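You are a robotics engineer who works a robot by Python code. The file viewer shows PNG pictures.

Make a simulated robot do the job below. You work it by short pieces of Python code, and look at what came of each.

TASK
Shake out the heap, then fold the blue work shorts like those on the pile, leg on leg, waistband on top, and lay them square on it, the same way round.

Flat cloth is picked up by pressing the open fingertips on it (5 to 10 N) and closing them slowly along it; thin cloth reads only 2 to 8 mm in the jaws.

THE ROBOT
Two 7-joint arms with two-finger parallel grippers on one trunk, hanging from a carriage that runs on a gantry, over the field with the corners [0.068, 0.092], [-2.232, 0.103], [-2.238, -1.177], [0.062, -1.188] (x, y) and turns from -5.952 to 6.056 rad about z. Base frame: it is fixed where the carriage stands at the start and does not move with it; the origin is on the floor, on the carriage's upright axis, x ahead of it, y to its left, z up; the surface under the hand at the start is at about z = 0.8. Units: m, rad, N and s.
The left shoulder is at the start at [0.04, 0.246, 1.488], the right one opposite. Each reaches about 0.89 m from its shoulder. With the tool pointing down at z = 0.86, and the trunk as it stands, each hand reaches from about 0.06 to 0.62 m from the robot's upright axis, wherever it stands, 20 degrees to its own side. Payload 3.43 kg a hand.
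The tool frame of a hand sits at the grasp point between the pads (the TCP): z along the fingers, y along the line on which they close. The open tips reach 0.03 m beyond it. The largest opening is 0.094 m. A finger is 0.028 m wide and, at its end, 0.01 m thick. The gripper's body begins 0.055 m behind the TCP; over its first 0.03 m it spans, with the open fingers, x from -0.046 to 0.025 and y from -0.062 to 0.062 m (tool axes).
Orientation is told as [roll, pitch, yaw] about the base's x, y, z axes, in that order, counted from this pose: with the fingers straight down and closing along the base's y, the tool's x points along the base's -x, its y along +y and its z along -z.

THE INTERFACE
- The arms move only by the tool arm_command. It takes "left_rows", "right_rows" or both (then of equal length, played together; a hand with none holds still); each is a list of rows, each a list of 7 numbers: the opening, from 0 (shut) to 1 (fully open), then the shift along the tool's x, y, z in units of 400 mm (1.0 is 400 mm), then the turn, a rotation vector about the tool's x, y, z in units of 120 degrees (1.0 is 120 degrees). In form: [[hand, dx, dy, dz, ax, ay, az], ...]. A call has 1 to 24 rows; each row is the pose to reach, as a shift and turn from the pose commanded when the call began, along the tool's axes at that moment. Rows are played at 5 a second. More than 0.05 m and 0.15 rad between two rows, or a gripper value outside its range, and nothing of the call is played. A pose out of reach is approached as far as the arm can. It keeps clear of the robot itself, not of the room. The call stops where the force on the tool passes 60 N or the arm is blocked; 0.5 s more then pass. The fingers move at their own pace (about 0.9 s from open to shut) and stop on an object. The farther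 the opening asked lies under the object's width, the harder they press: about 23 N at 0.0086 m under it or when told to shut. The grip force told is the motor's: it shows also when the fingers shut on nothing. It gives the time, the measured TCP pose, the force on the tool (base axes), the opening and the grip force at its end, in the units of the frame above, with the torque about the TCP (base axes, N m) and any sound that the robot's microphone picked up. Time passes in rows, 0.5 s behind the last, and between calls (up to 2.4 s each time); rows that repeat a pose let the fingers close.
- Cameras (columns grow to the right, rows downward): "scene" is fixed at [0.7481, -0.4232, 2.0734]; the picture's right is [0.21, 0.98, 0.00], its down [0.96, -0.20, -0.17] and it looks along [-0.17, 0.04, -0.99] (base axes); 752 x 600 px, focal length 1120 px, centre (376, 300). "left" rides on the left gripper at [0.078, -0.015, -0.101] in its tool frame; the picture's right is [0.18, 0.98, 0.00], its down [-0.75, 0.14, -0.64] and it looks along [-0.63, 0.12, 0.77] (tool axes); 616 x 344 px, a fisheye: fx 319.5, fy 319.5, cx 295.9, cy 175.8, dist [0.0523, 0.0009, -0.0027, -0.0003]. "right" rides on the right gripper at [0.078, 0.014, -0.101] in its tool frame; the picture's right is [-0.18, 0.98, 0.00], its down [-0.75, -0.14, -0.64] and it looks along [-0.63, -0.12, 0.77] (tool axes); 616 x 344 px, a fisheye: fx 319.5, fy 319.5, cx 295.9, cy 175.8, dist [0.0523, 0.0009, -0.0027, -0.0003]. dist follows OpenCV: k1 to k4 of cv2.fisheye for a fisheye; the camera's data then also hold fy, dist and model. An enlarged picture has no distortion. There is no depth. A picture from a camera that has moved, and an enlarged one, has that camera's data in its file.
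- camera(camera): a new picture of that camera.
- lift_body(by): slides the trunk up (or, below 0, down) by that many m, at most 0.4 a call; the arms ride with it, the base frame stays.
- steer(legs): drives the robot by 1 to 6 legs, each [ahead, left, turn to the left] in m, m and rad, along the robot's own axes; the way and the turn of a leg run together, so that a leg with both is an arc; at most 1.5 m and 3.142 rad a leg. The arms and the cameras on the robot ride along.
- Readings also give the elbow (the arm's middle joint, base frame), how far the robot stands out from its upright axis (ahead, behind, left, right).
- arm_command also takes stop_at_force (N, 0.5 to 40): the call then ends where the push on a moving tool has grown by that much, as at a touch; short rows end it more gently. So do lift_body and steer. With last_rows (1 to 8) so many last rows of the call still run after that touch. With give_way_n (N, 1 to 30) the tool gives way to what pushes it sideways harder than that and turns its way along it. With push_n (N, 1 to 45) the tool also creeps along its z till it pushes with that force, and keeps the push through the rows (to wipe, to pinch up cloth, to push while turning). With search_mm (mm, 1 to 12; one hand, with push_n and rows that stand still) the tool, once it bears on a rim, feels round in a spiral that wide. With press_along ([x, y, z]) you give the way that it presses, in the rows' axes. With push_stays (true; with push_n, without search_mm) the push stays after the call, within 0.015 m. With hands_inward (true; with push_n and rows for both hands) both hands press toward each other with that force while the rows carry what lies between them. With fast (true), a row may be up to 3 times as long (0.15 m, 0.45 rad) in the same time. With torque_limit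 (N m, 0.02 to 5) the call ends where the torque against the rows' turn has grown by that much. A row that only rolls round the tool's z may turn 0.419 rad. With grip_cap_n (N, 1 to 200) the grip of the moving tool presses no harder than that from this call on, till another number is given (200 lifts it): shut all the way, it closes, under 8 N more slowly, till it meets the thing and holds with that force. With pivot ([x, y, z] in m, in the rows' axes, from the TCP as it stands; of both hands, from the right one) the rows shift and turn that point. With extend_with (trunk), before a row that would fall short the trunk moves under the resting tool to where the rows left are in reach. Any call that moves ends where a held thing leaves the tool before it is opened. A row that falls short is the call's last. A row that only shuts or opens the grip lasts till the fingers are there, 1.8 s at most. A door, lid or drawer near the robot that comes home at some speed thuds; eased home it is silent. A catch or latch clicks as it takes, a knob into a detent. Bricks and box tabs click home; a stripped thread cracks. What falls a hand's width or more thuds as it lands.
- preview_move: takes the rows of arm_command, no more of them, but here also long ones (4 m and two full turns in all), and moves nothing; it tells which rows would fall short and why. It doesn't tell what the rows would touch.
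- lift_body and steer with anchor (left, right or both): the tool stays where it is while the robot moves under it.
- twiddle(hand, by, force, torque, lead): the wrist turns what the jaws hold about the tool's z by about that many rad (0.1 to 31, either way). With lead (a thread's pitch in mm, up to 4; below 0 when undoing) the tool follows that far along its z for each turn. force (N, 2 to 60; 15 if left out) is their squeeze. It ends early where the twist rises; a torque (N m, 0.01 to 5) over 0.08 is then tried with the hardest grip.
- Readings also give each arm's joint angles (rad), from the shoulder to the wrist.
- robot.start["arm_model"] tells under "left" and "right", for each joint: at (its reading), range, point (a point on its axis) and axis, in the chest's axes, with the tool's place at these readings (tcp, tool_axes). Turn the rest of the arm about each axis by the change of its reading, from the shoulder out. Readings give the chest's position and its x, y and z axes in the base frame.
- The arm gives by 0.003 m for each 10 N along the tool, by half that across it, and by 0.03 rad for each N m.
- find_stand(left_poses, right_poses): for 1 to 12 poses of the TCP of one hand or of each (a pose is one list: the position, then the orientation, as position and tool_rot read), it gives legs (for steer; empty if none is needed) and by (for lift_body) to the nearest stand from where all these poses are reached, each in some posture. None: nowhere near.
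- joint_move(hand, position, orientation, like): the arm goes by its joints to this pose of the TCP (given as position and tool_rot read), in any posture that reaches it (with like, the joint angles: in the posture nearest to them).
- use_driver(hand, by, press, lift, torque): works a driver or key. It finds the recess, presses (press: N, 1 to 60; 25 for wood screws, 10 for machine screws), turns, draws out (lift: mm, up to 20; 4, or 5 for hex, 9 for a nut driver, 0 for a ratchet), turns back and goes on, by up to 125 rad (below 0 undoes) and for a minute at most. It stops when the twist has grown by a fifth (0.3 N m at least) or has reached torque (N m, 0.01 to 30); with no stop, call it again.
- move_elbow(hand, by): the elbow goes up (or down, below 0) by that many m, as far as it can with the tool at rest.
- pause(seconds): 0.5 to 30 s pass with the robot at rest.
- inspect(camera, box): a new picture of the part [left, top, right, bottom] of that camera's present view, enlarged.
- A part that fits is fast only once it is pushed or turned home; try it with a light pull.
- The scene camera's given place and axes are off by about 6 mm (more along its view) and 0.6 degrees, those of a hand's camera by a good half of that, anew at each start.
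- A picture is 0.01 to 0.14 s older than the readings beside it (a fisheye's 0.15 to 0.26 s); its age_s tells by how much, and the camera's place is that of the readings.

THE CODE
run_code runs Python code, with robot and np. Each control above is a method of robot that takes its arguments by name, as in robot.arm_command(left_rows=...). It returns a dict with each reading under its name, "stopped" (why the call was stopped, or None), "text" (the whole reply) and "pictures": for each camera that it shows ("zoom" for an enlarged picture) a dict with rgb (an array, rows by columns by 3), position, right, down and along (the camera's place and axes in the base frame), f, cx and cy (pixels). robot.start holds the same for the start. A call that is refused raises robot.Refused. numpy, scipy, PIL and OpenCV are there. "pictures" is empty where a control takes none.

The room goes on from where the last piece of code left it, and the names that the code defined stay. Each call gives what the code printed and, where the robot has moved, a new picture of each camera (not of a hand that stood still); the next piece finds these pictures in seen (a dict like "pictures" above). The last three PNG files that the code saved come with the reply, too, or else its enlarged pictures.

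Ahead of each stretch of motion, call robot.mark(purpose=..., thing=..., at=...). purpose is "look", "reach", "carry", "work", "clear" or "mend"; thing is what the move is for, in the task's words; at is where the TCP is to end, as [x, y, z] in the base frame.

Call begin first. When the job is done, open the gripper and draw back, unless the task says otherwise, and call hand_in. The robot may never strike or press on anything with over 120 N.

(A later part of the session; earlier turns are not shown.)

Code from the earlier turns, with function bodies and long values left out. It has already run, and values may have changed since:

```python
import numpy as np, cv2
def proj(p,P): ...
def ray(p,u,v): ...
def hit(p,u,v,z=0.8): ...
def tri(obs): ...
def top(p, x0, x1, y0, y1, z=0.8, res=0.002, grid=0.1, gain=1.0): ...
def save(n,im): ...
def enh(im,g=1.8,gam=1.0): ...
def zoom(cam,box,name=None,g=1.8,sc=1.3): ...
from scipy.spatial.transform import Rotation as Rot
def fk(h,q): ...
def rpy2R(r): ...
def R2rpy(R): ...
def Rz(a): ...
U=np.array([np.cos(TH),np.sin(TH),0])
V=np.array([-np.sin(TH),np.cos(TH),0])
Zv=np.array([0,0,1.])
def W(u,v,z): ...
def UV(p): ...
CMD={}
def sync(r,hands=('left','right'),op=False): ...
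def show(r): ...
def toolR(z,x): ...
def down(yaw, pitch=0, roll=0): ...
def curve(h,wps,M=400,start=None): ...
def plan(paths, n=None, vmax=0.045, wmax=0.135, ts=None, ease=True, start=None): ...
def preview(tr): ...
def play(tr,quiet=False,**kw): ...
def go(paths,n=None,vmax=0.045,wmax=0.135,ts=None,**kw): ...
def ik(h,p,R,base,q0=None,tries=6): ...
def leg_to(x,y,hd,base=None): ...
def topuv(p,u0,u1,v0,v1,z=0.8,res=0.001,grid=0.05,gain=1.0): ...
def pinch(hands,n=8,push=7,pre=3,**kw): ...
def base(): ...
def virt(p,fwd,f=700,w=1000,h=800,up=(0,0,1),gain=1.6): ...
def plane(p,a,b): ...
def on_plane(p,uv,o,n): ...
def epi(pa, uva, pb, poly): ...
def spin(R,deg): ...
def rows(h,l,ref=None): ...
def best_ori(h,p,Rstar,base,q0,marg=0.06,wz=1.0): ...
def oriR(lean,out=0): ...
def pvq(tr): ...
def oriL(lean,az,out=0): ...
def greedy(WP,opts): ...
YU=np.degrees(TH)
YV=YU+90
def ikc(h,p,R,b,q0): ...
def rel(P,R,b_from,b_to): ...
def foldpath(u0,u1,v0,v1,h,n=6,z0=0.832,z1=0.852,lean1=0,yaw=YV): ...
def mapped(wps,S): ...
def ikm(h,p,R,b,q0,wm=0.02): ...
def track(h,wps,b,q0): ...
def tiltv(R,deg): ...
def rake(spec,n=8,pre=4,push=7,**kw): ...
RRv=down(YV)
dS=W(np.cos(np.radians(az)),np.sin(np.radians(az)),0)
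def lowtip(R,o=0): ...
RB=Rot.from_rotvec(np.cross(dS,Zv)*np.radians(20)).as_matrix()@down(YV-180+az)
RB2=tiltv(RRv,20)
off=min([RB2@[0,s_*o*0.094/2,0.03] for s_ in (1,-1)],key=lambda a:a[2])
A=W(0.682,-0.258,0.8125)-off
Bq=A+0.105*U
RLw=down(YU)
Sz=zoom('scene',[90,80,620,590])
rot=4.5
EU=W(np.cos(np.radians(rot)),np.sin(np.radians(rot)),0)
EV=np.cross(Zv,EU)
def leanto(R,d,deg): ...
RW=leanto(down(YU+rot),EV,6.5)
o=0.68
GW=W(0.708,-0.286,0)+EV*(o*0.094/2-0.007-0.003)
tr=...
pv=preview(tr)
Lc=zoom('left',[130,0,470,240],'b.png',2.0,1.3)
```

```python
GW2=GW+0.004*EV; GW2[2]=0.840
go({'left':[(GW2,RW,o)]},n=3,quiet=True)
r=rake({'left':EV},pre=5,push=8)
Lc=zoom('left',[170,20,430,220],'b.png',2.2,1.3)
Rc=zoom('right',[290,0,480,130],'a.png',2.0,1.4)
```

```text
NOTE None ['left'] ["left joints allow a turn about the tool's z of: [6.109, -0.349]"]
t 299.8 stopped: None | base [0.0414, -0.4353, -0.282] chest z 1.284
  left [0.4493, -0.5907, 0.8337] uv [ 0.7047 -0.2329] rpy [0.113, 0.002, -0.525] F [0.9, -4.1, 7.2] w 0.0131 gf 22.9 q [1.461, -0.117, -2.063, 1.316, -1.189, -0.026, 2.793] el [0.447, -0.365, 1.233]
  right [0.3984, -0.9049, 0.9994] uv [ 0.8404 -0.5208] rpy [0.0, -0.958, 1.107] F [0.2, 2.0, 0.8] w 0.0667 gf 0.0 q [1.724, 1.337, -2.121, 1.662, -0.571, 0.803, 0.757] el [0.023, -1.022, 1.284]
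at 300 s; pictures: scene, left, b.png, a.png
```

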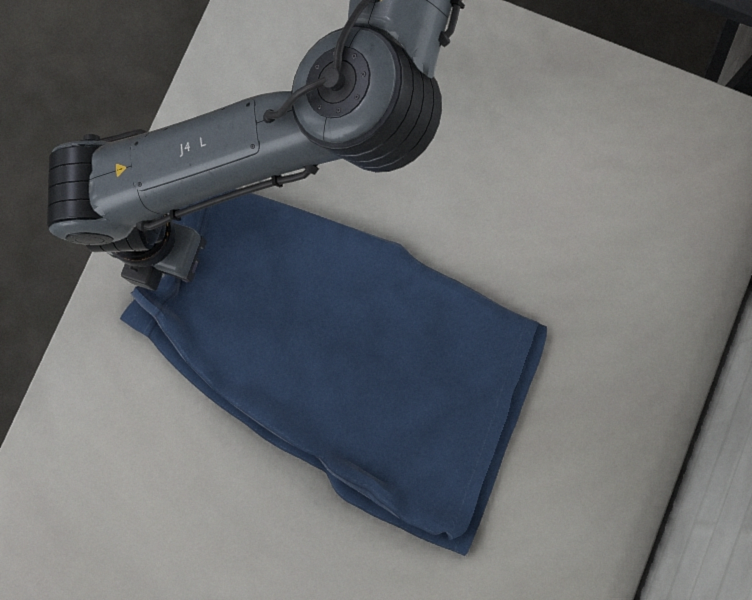

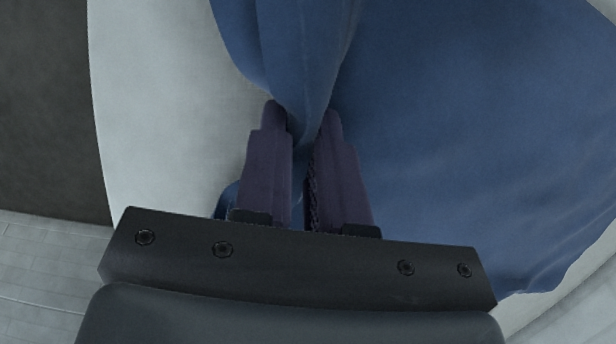

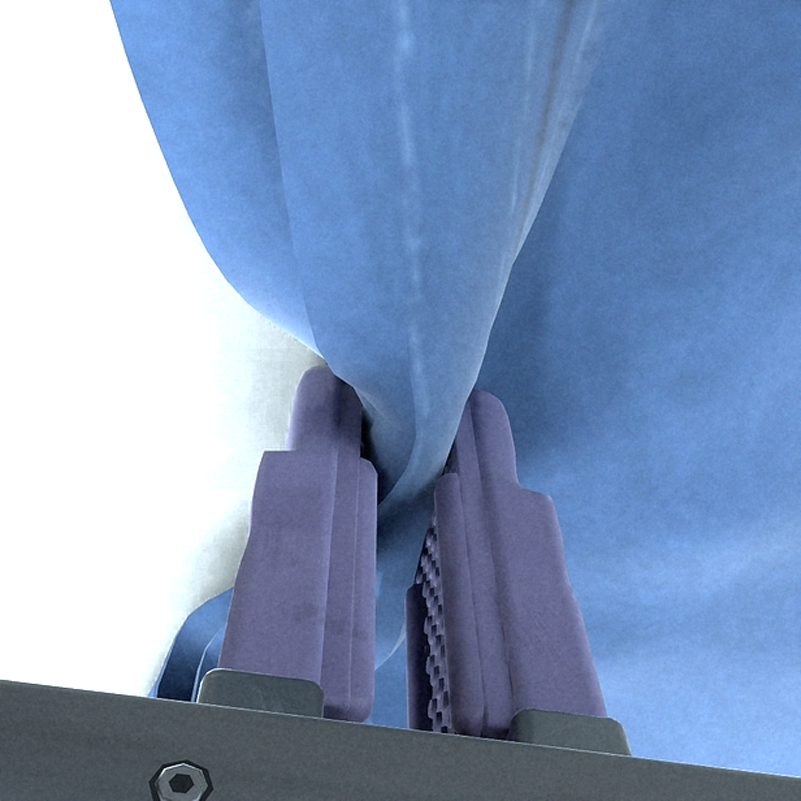

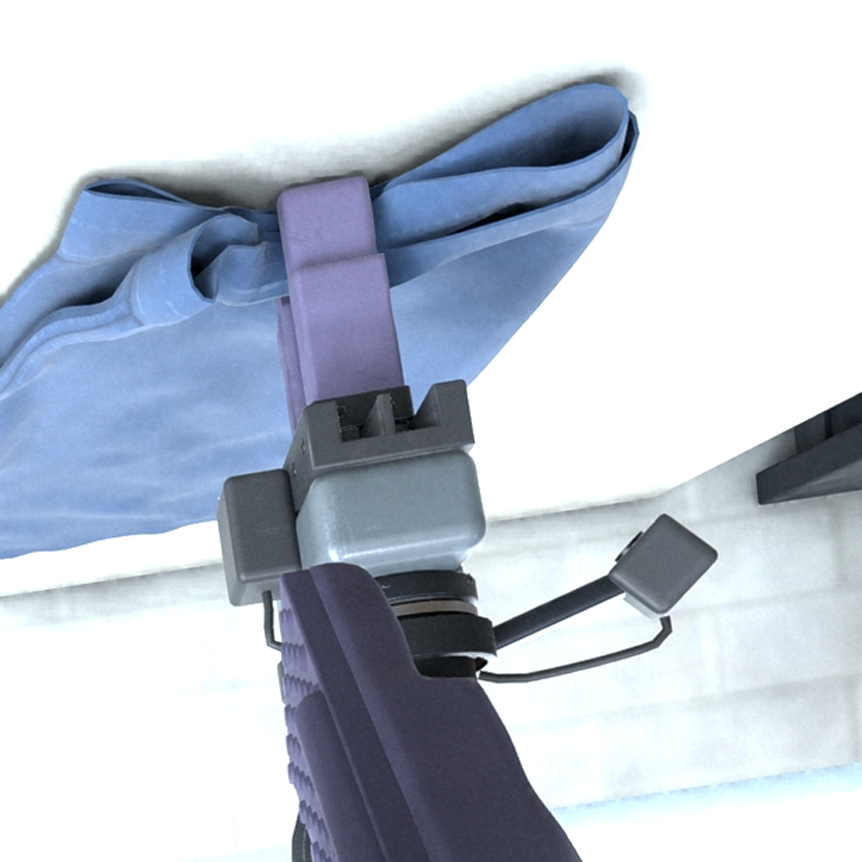

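```python
robot.mark(purpose='work',thing='fold the waistband over onto the legs',at=list(map(float,W(0.672,0.205,0.86))))
p0=CMD['left'][0].copy(); H=p0+EV*0.222; H[2]=0
RW0=down(YU+rot)
def arc(a,lean): 
    a=np.radians(a); return (H-EV*0.222*np.cos(a)*(1 if a<np.pi/2 else 0.965)+Zv*(0.834+0.02*a/np.pi+0.155*np.sin(a)),leanto(RW0,EV,lean),0)
tr=plan({'left':[(p0+[0,0,0.012],RW,0),arc(30,8),arc(60,5),arc(85,0)]},vmax=0.033); pv=preview(tr)
if 'every row' in pv['text']: play(tr)
Rc=zoom('right',[230,0,460,170]); save('a.png',virt(Rc,V-0.2*U-0.15*Zv,f=1300,gain=2.0)['rgb'])
```

```text
11 rows; every row is in reach
t 302.4 stopped: None | base [0.0414, -0.4353, -0.282] chest z 1.2816
  left [0.5502, -0.4128, 0.9949] uv [ 0.6872 -0.0292] rpy [0.004, -0.002, -0.517] F [0.1, -3.2, -1.7] w 0.0123 gf 21.4 q [1.843, 0.534, -2.012, 1.794, -1.23, 0.159, 2.574] el [0.477, -0.15, 1.351]
  right [0.3982, -0.9046, 0.9995] uv [ 0.8401 -0.5207] rpy [0.0, -0.96, 1.105] F [-0.7, 1.4, 0.1] w 0.0667 gf 0.0 q [1.761, 1.335, -2.159, 1.665, -0.562, 0.806, 0.766] el [0.023, -1.022, 1.284]
at 303 s; pictures: scene, left, a.png
```

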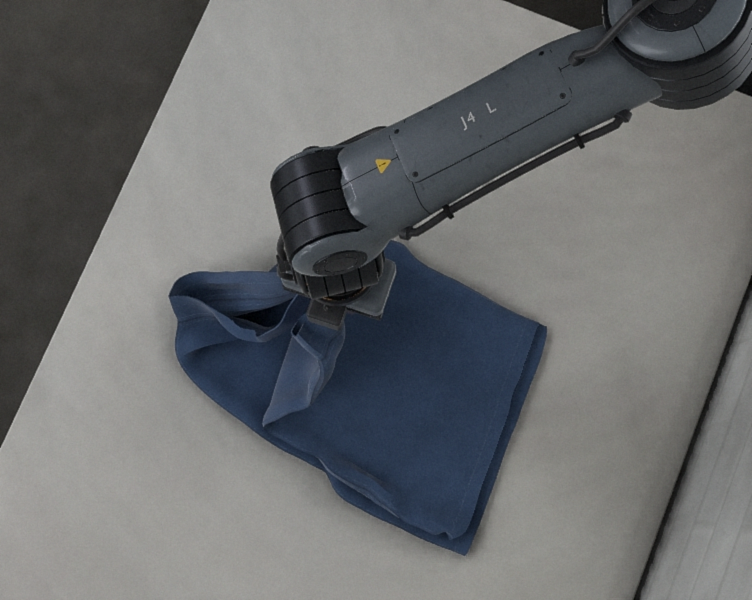

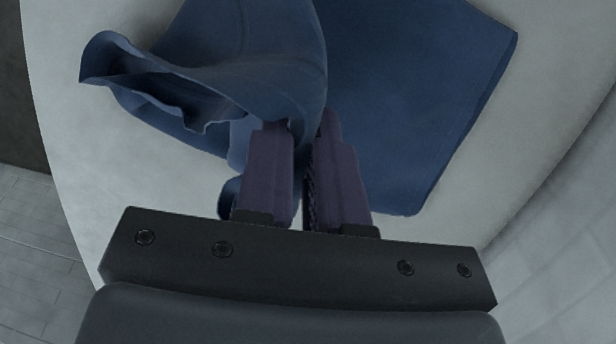

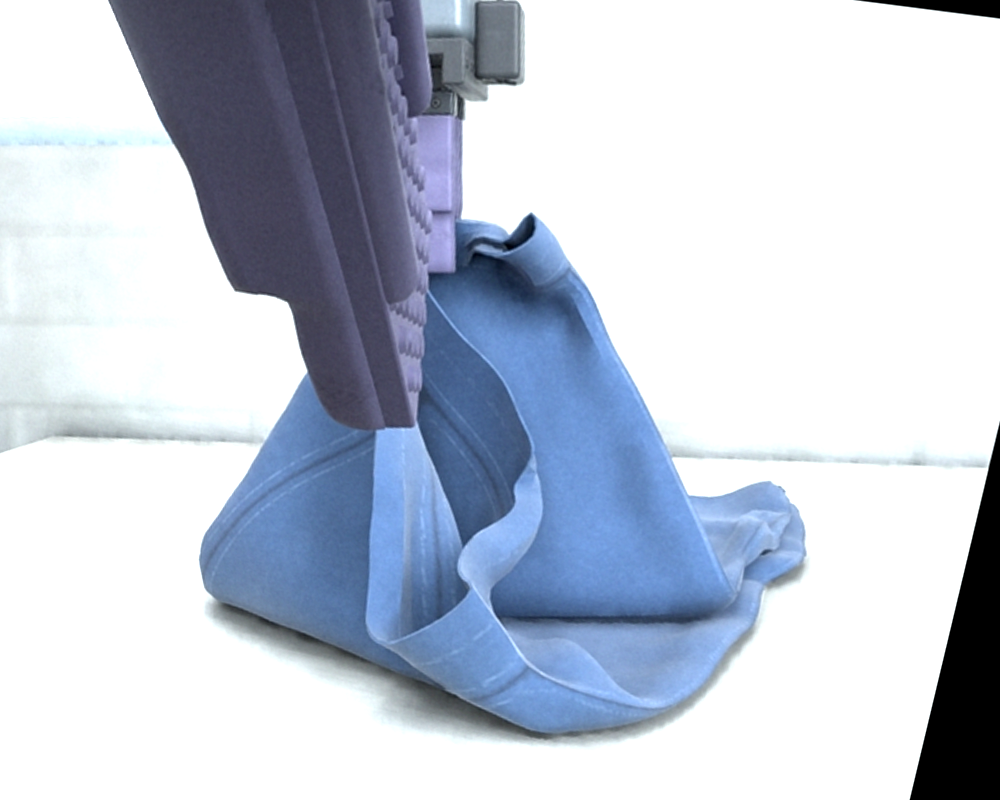

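```python
tr=plan({'left':[arc(115,-5),arc(145,-12),arc(180,-18)]},vmax=0.033); pv=preview(tr); print(UV(tr['left'][-1][0]))
if 'every row' in pv['text']: play(tr)
Sz=zoom('scene',[170,130,660,590])
save('b.png',topuv(Sz,0.5,0.95,-0.2,0.33,z=0.815,res=0.0006,gain=1.9))
Rc=zoom('right',[230,0,460,170]); save('a.png',virt(Rc,V-0.2*U-0.2*Zv,f=1800,gain=2.0)['rgb'])
```

```text
12 rows; every row is in reach
[0.6704 0.2019 0.854 ]
t 306.2 stopped: None | base [0.0414, -0.4353, -0.282] chest z 1.2806
  left [0.6657, -0.2101, 0.8503] uv [0.6678 0.2033] rpy [-0.311, 0.0, -0.517] F [2.9, -1.0, 1.2] w 0.0125 gf 21.2 q [1.52, 0.794, -2.14, 1.127, -0.937, 0.518, 1.768] el [0.457, -0.066, 1.251]
  right [0.3981, -0.9045, 0.9994] uv [ 0.8399 -0.5207] rpy [0.0, -0.96, 1.105] F [0.2, 1.4, 0.4] w 0.0667 gf 0.1 q [1.765, 1.337, -2.159, 1.667, -0.564, 0.806, 0.766] el [0.023, -1.022, 1.284]
at 306 s; pictures: scene, left, b.png, a.png
```

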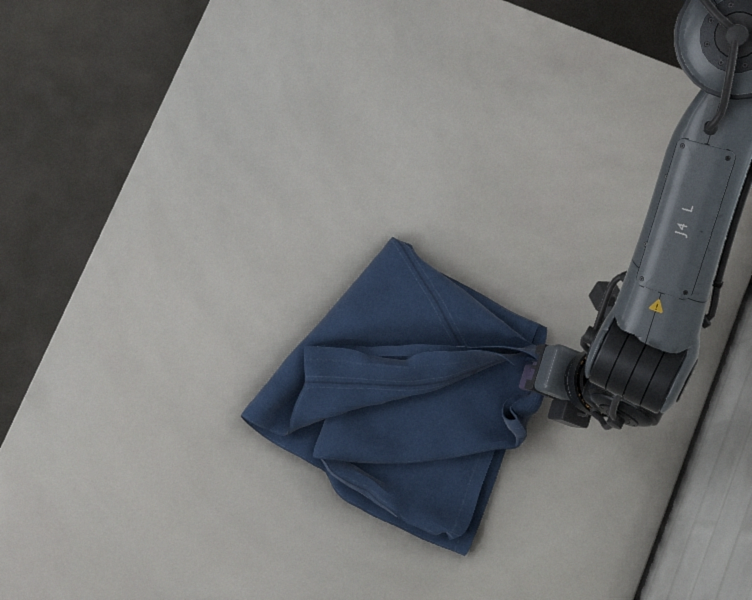

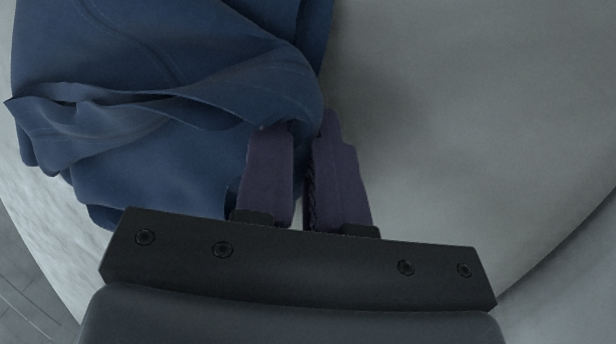

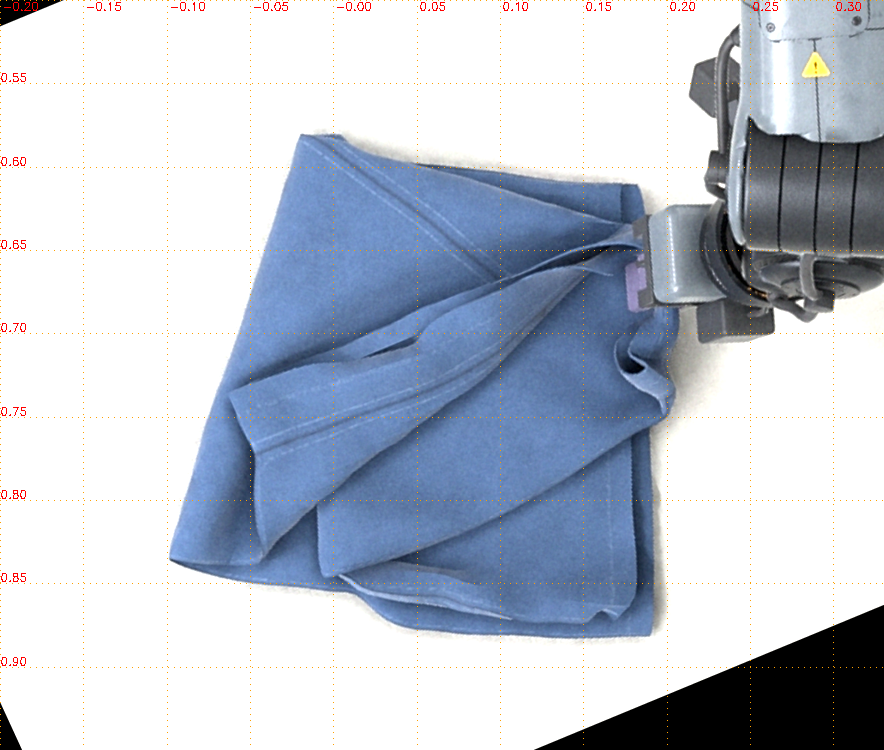

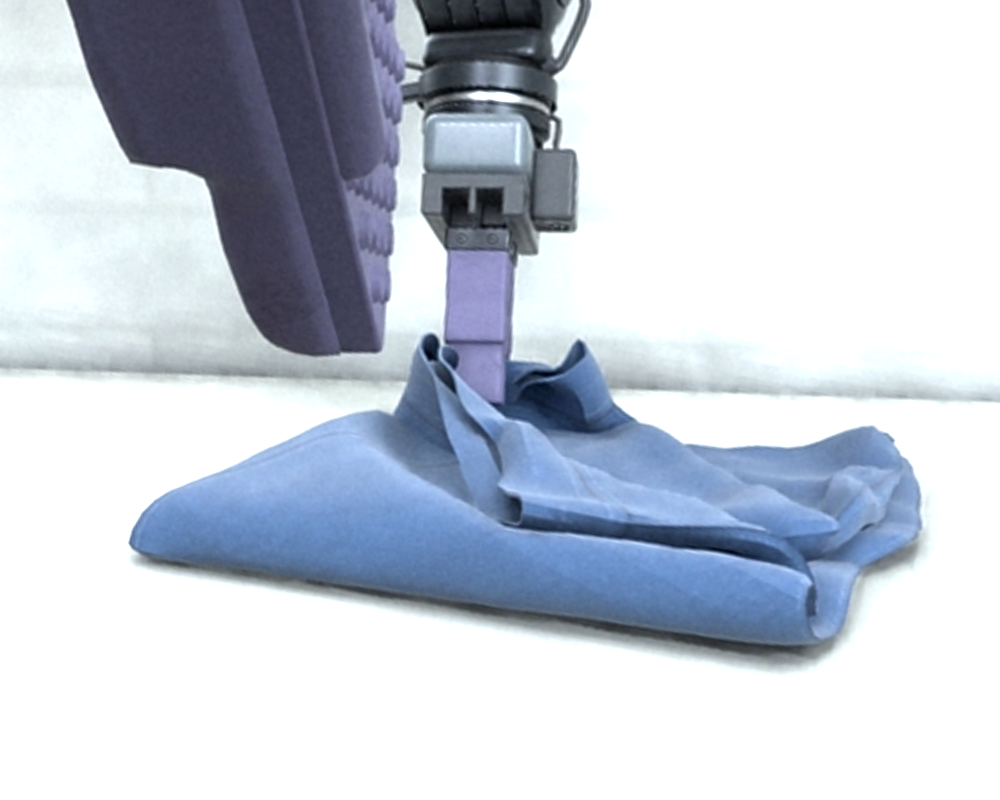

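```python
Sa=zoom('scene',[330,220,570,440],'a.png',2.6,1.6)
La=zoom('left',[0,0,340,240],'b.png',2.4,1.8)
Ra=zoom('right',[280,45,360,115],None); save('c.png',virt(Ra,V-0.22*U-0.21*Zv,f=3500,gain=2.2,w=1100,h=700)['rgb'])
```

```text
at 306 s; pictures: a.png, b.png, c.png
```

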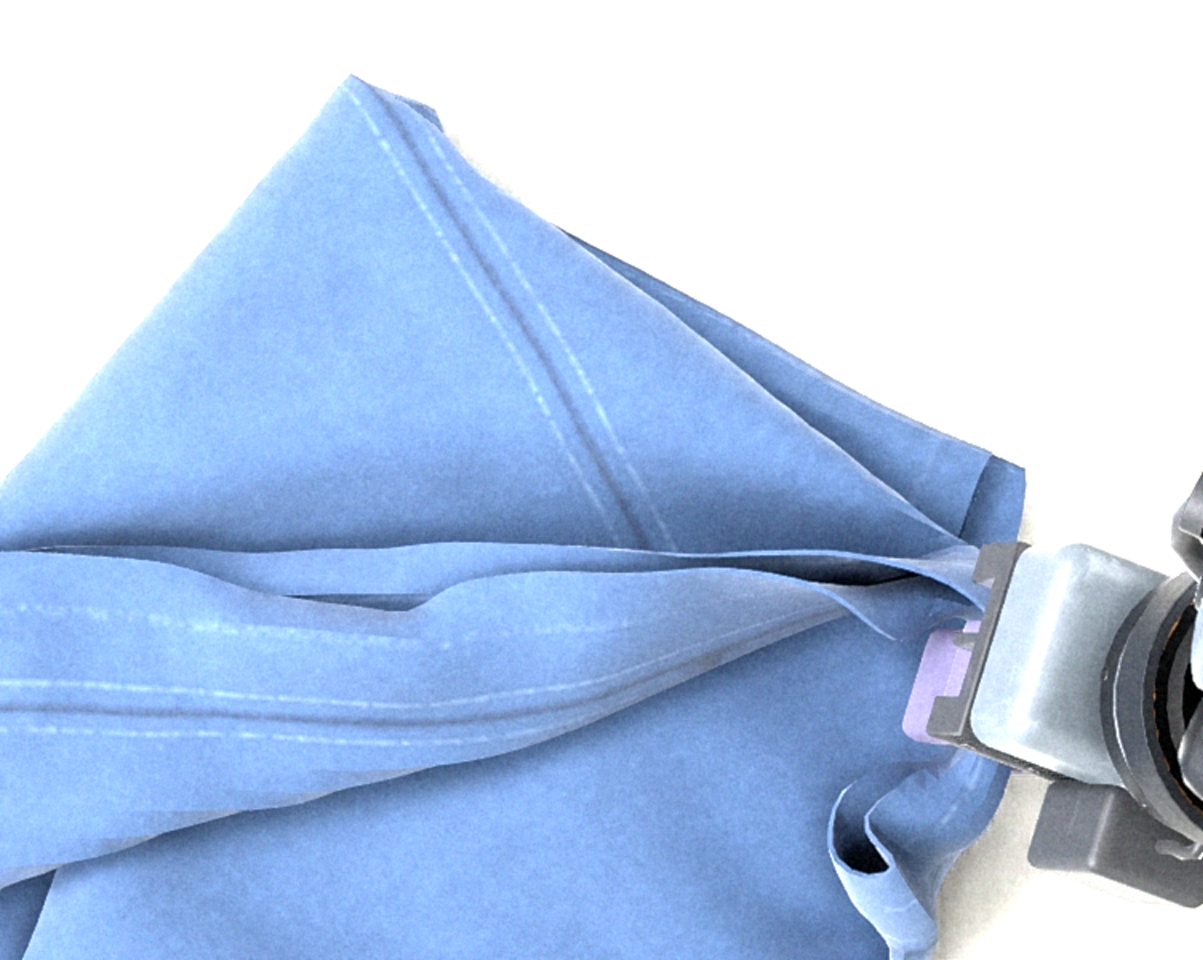

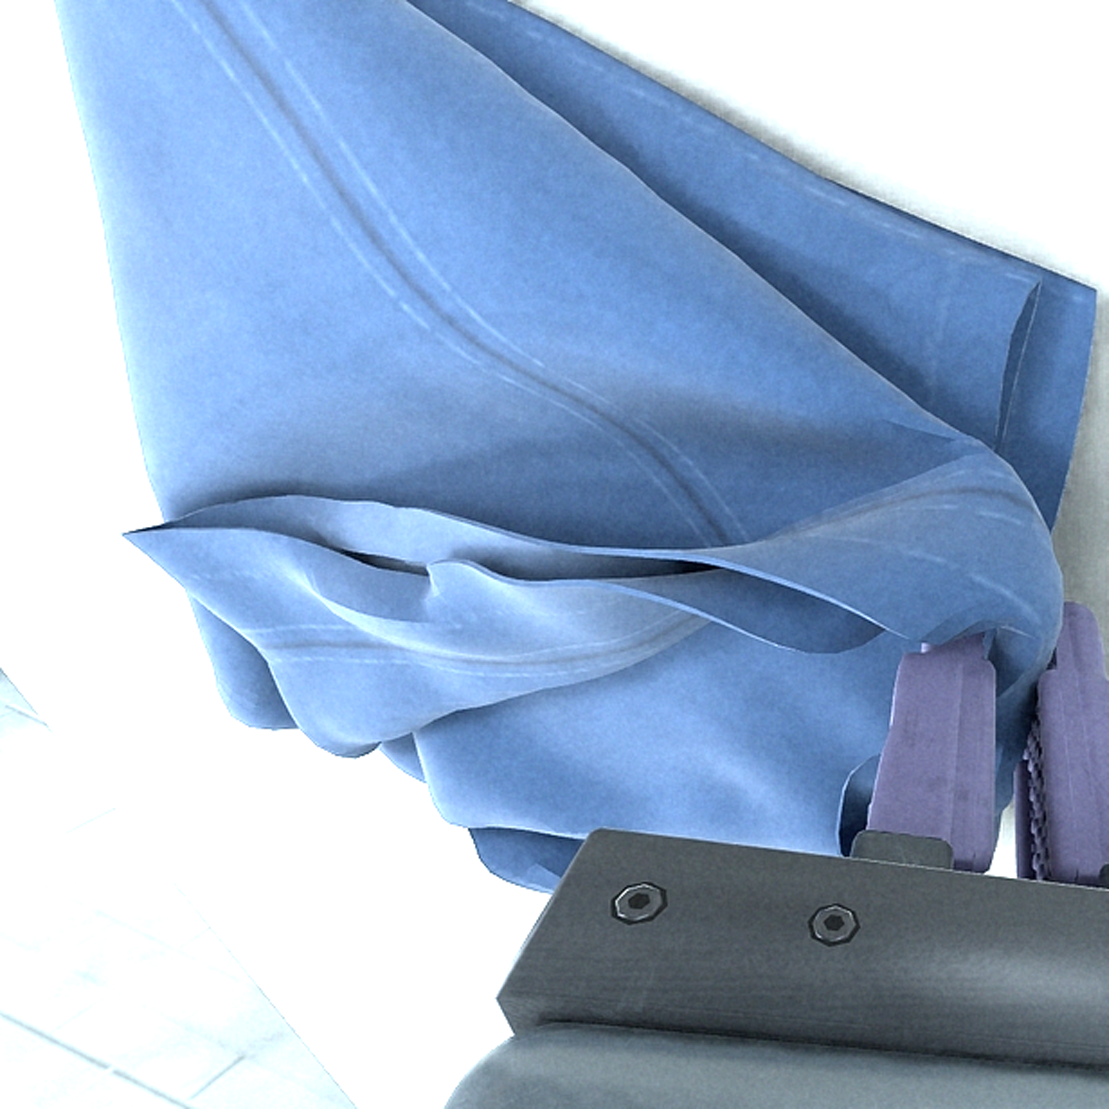

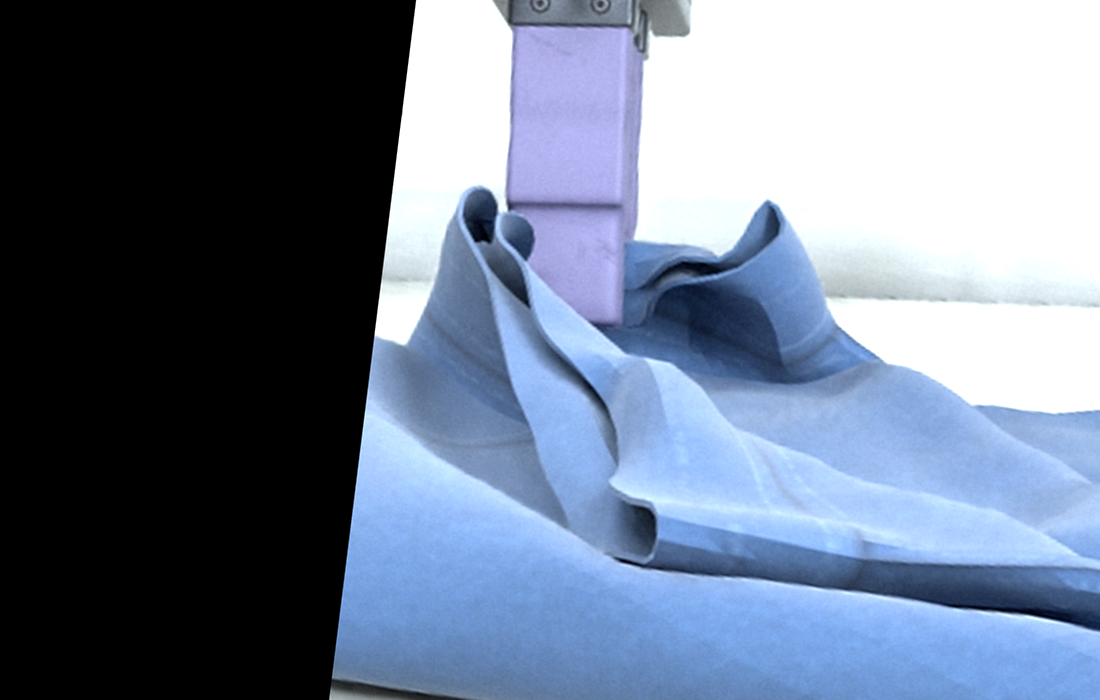

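```python
p,R,_=CMD['left']
robot.mark(purpose='clear',thing='waistband of the shorts',at=list(map(float,W(0.66,0.26,0.95))))
tr={'left':[(p+W(0.002,0.004,-0.002),R,0.15),(p+W(0.002,0.008,-0.002),leanto(RW0,EV,-13),0.35),(p+W(0.002,0.01,-0.002),leanto(RW0,EV,-8),0.35)]}
t2=plan({'left':[(W(0.675,0.245,0.849),leanto(RW0,EV,8),0.35),(W(0.675,0.283,0.851),leanto(RW0,EV,20),0.35),(W(0.64,0.26,0.95),leanto(RW0,EV,12),0.5)]},vmax=0.022,start={'left':tr['left'][-1]})
tr['left']+=t2['left']; pv=preview(tr)
if 'every row' in pv['text']: play(tr)
Sz=zoom('scene',[170,130,660,590])
save('b.png',topuv(Sz,0.5,0.95,-0.2,0.33,z=0.815,res=0.0006,gain=1.9))
La=zoom('left',[0,0,340,240],'a.png',2.2,1.6)
```

```text
17 rows; every row is in reach
t 310.2 stopped: None | base [0.0414, -0.4353, -0.282] chest z 1.2784
  left [0.674, -0.1451, 0.9465] uv [0.6379 0.2616] rpy [0.21, 0.002, -0.524] F [1.1, -1.8, -2.0] w 0.0474 gf 0.0 q [1.763, 0.923, -2.107, 1.471, -1.265, -0.047, 1.873] el [0.436, -0.028, 1.306]
  right [0.3983, -0.9045, 0.9996] uv [ 0.8401 -0.5206] rpy [0.0, -0.96, 1.106] F [-1.1, 0.7, 0.3] w 0.0667 gf 0.1 q [1.77, 1.339, -2.157, 1.67, -0.571, 0.808, 0.766] el [0.022, -1.022, 1.282]
at 310 s; pictures: scene, left, b.png, a.png
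```

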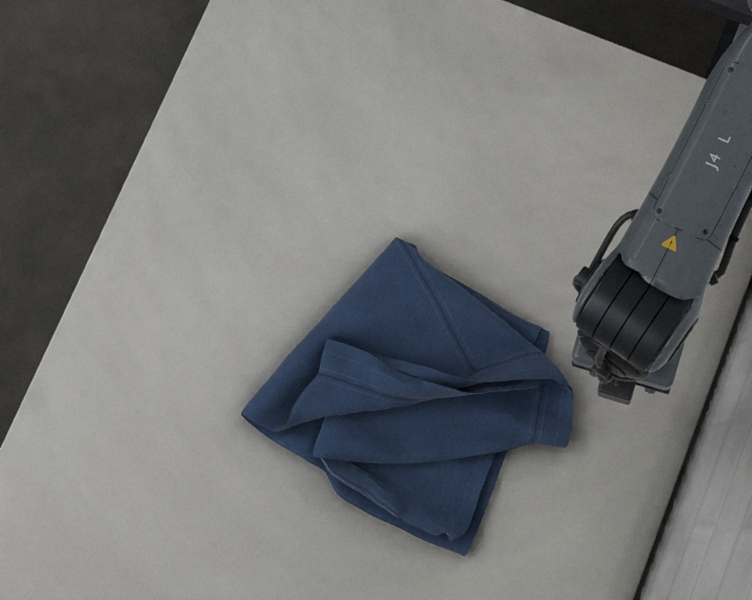

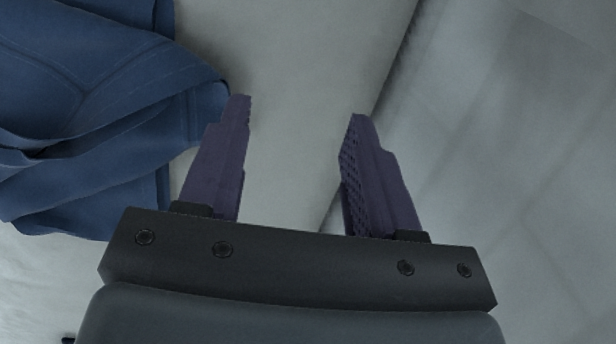

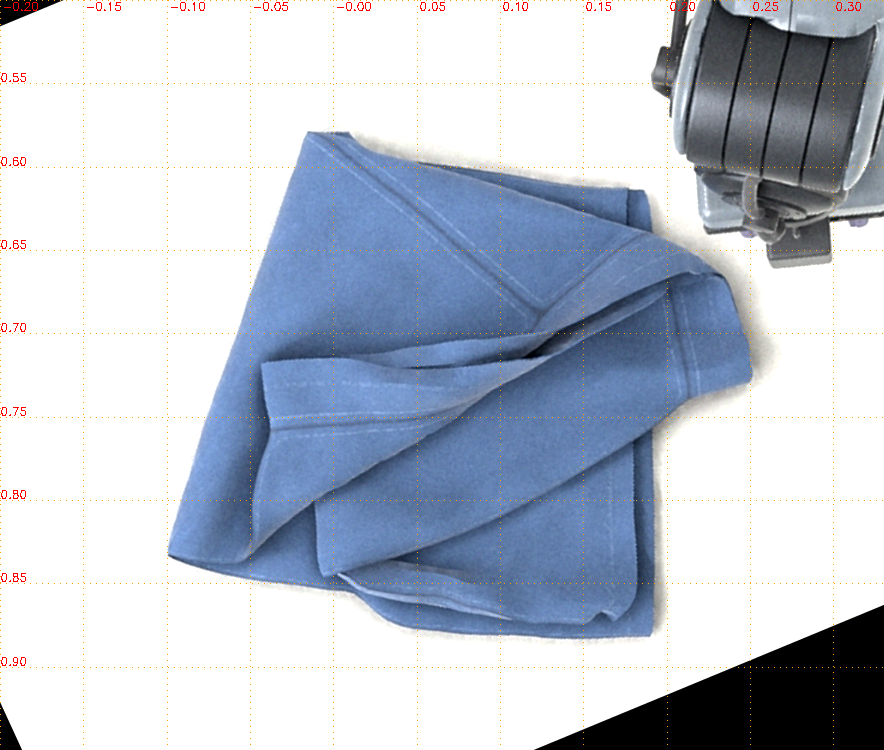

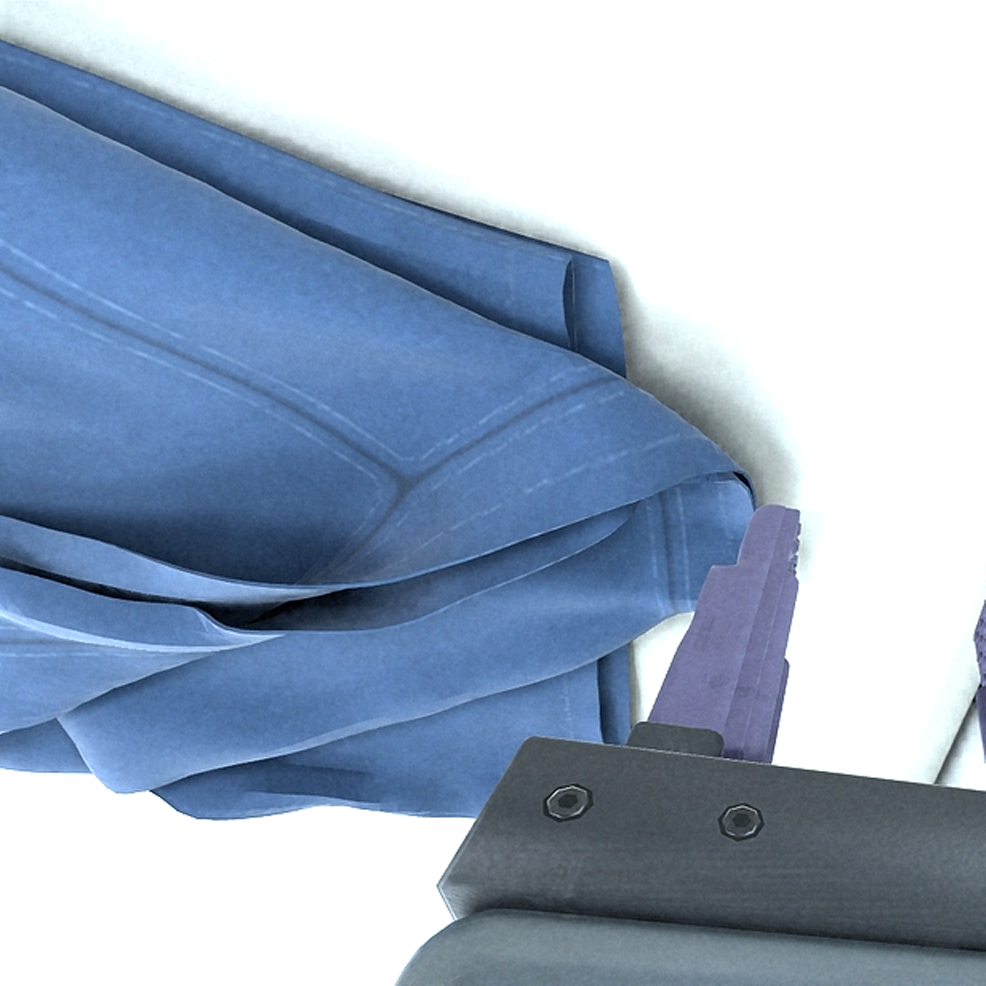

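```python
Sa=zoom('scene',[400,310,580,440],'a.png',2.6,1.5)
Ra=zoom('right',[280,45,360,115],None); Vq=virt(Ra,V-0.17*U-0.21*Zv,f=3500,gain=2.2,w=1100,h=600); save('c.png',Vq['rgb'])
Sfull=seen['scene']
print('T',UV(tri([(La,403/1.6,483/1.6),(Sfull,473,370)])[0]))
e1=[(0,517),(100,543),(200,575),(300,585),(400,580),(500,552),(600,512),(680,485),(735,470)]
e2=[(0,565),(100,592),(200,607),(225,628),(300,630),(400,620),(500,590),(600,550),(635,510)]
```

```text
T [0.6881 0.1253 0.8069]
at 310 s; pictures: a.png, c.png
```

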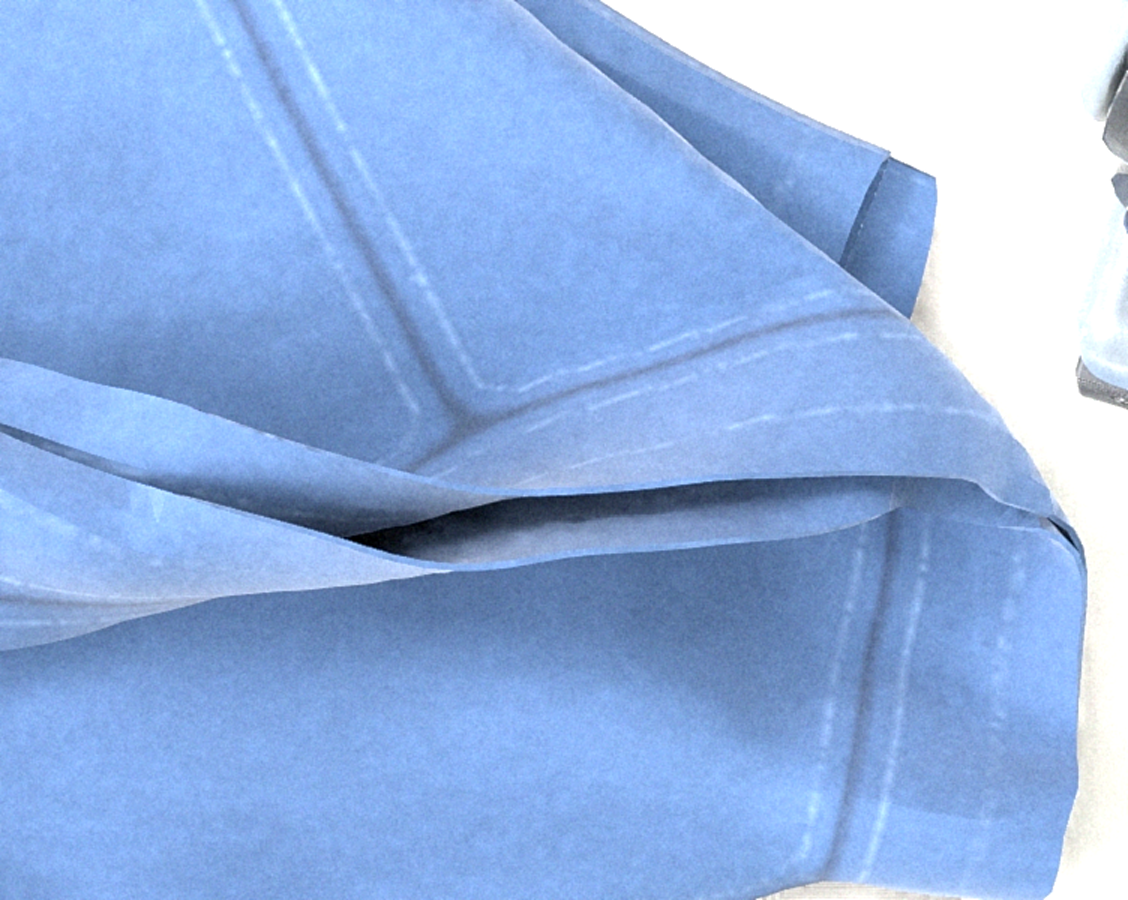

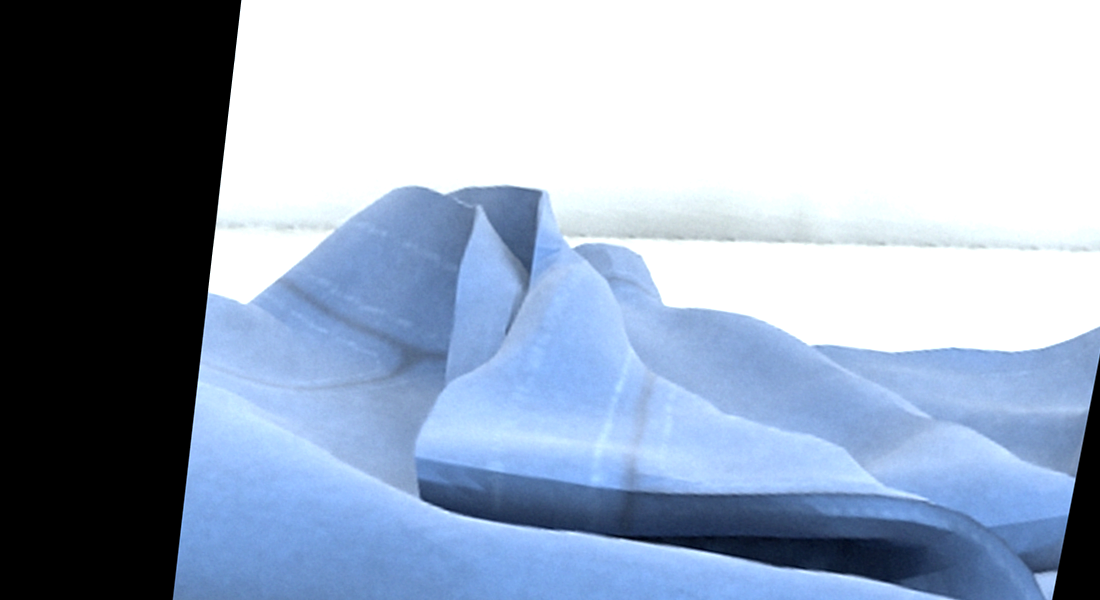

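```python
X,e=tri([(La,403/1.6,483/1.6),(Sa,465/1.5,425/1.5),(Vq,405,352)]); print('T',UV(X),e)
s1=np.array([(0,358),(150,395),(300,440),(420,478),(520,497),(620,490),(760,478),(900,478),(980,485)])/1.5
s2=np.array([(0,428),(150,488),(300,528),(400,562),(460,570),(600,553),(760,540),(860,525),(895,505)])/1.5
for uv in [(200,575),(300,585),(400,580),(500,552)]:
    X,d=epi(La,np.array(uv)/1.6,Sa,s1); print('outer',UV(X),d)
for uv in [(225,628),(300,630),(400,620),(500,590)]:
    X,d=epi(La,np.array(uv)/1.6,Sa,s2); print('inner',UV(X),d)
```

```text
T [0.6836 0.1271 0.8157] [array([-9. , -2.9]), array([ 15.4, -12.5]), array([26.6,  5.9])]
outer [0.7073 0.0857 0.8462] 0.6
outer [0.7052 0.1113 0.8496] 0.2
outer [0.7006 0.1372 0.8487] 0.3
outer [0.686  0.1663 0.8493] 0.5
inner [0.7229 0.089  0.8512] 0.7
inner [0.7208 0.1084 0.8523] 0.3
inner [0.7148 0.1354 0.851 ] 0.6
inner [0.6987 0.1655 0.8519] 0.8
at 310 s; pictures: none, as the robot has not moved
```

```python
RC=down(YU-90+14); GC=W(0.707,0.12,0.853)
robot.mark(purpose='mend',thing='waistband at the centre seam',at=list(map(float,GC)))
tr=plan({'left':[(W(0.69,0.15,0.935),down(YU-55),0.52),(GC+[0,0,0.04],RC,0.52),(GC,RC,0.52)]},vmax=0.03); pv=preview(tr)
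if 'every row' in pv['text']: play(tr)
La=zoom('left',[170,20,430,220],'a.png',2.4,1.3)
```

```text
13 rows; every row is in reach
t 313.3 stopped: None | base [0.0414, -0.4353, -0.282] chest z 1.281
  left [0.65, -0.2986, 0.8497] uv [0.7049 0.1215] rpy [-0.002, 0.003, -1.923] F [1.7, -1.4, -0.9] w 0.0474 gf 0.0 q [1.592, 0.604, -2.192, 1.346, -0.981, 0.145, 0.71] el [0.479, -0.126, 1.269]
  right [0.3983, -0.9044, 0.9994] uv [ 0.8401 -0.5205] rpy [0.0, -0.96, 1.106] F [-1.1, 1.2, 0.3] w 0.0667 gf 0.0 q [1.763, 1.337, -2.159, 1.667, -0.564, 0.806, 0.766] el [0.023, -1.022, 1.284]
at 313 s; pictures: scene, left, a.png
```

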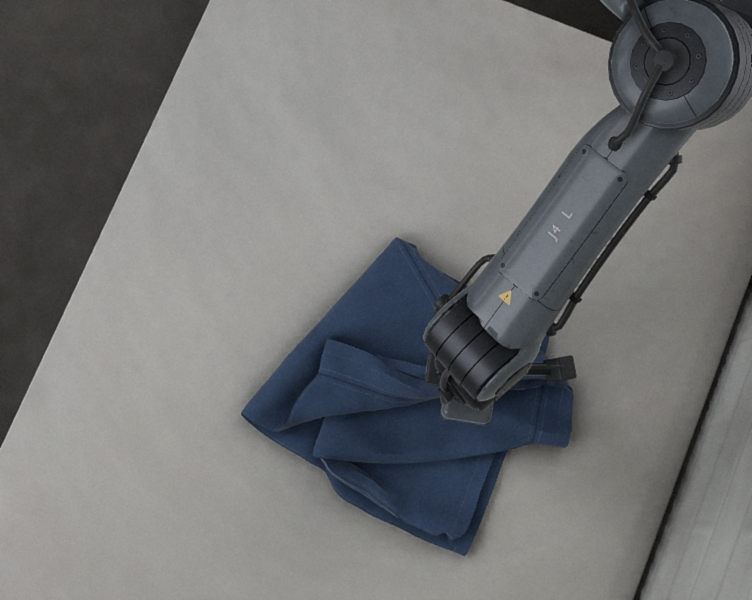

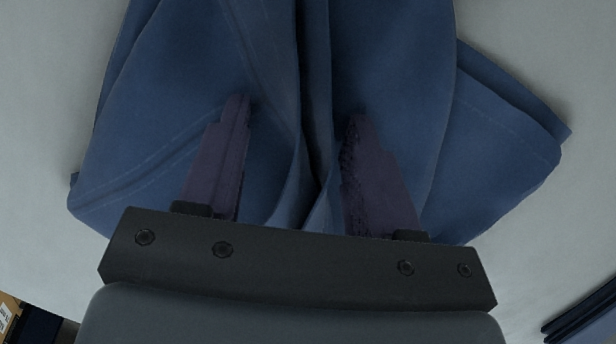

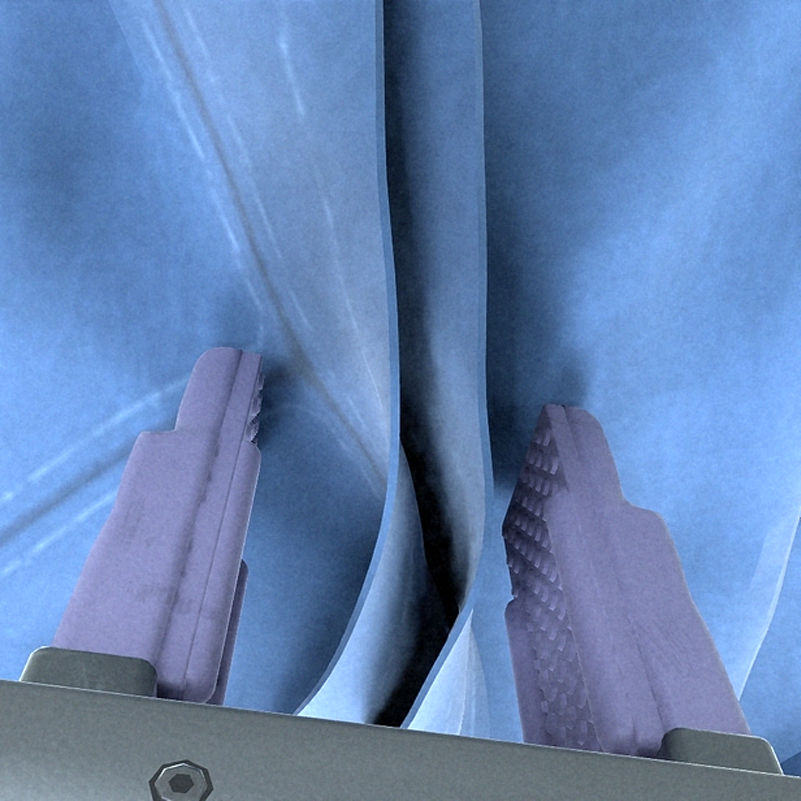

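```python
print(CMD['left'][0], UV(CMD['left'][0]), CMD['left'][2])
print(base())
pl=robot.camera(camera='left')['pictures']['left']
save('a.png',enh(pl['rgb']) if True else pl['rgb'])
Sz=zoom('scene',[170,130,660,590]); save('b.png',topuv(Sz,0.5,0.95,-0.2,0.33,z=0.815,res=0.0006,gain=1.9))
pr=robot.camera(camera='right')['pictures']['right']
save('c.png',enh(pr['rgb']))
```

```text
[ 0.65088887 -0.30098617  0.853     ] [0.707 0.12  0.853] 0.52
(0.0424, -0.4341, -0.282, 1.281)
at 313 s; pictures: a.png, b.png, c.png
```

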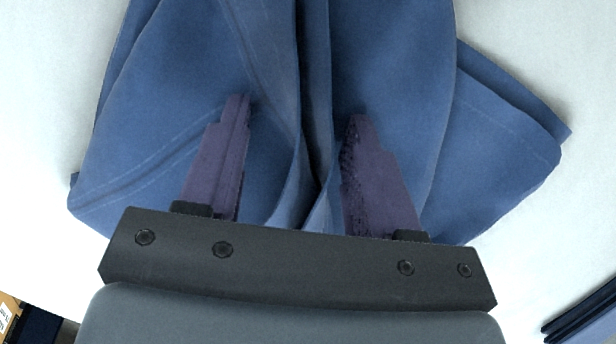

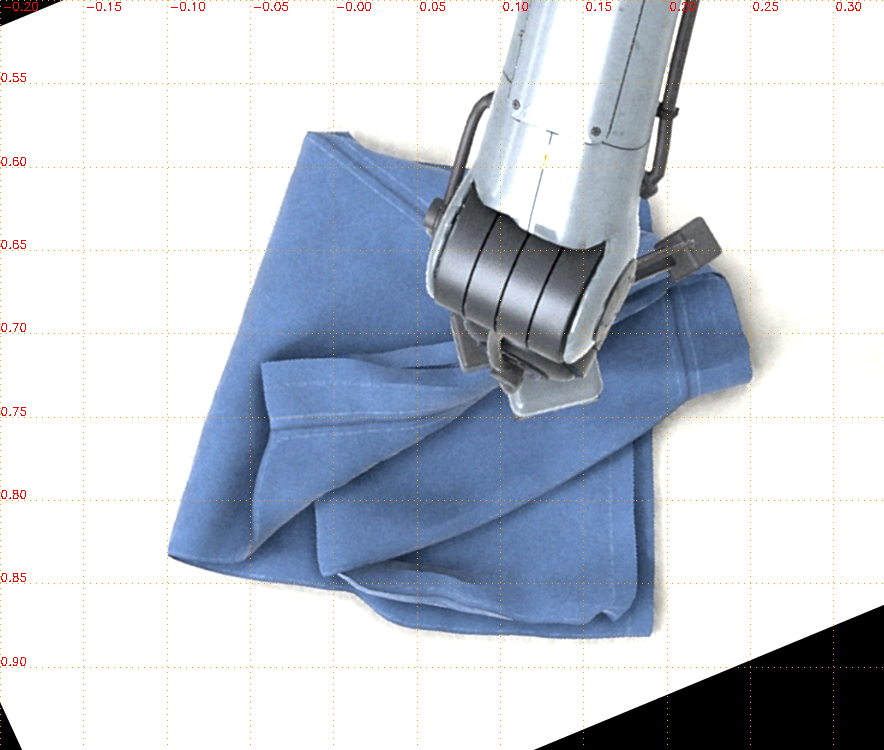

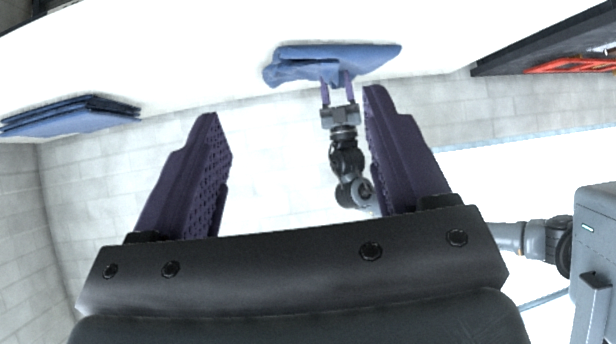

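```python
robot.mark(purpose='mend',thing='waistband of the blue work shorts',at=W(0.707,0.12,0.853).tolist())
p,R,o=CMD['left']
tr={'left':[(p,R,o*(1-(i+1)/5)) for i in range(5)]+[(p,R,0.)]*1}
r=play(tr)
```

```text
t 315.4 stopped: None | base [0.0414, -0.4353, -0.282] chest z 1.281
  left [0.6499, -0.2988, 0.8494] uv [0.7049 0.1212] rpy [-0.003, 0.002, -1.922] F [2.3, -1.5, -0.2] w 0.0074 gf 19.7 q [1.592, 0.604, -2.19, 1.344, -0.981, 0.145, 0.71] el [0.479, -0.126, 1.269]
  right [0.3983, -0.9045, 0.9994] uv [ 0.8401 -0.5206] rpy [0.0, -0.96, 1.106] F [-1.1, 1.2, 0.3] w 0.0667 gf 0.1 q [1.763, 1.337, -2.159, 1.667, -0.564, 0.806, 0.766] el [0.023, -1.022, 1.284]
at 315 s; pictures: scene, left
```

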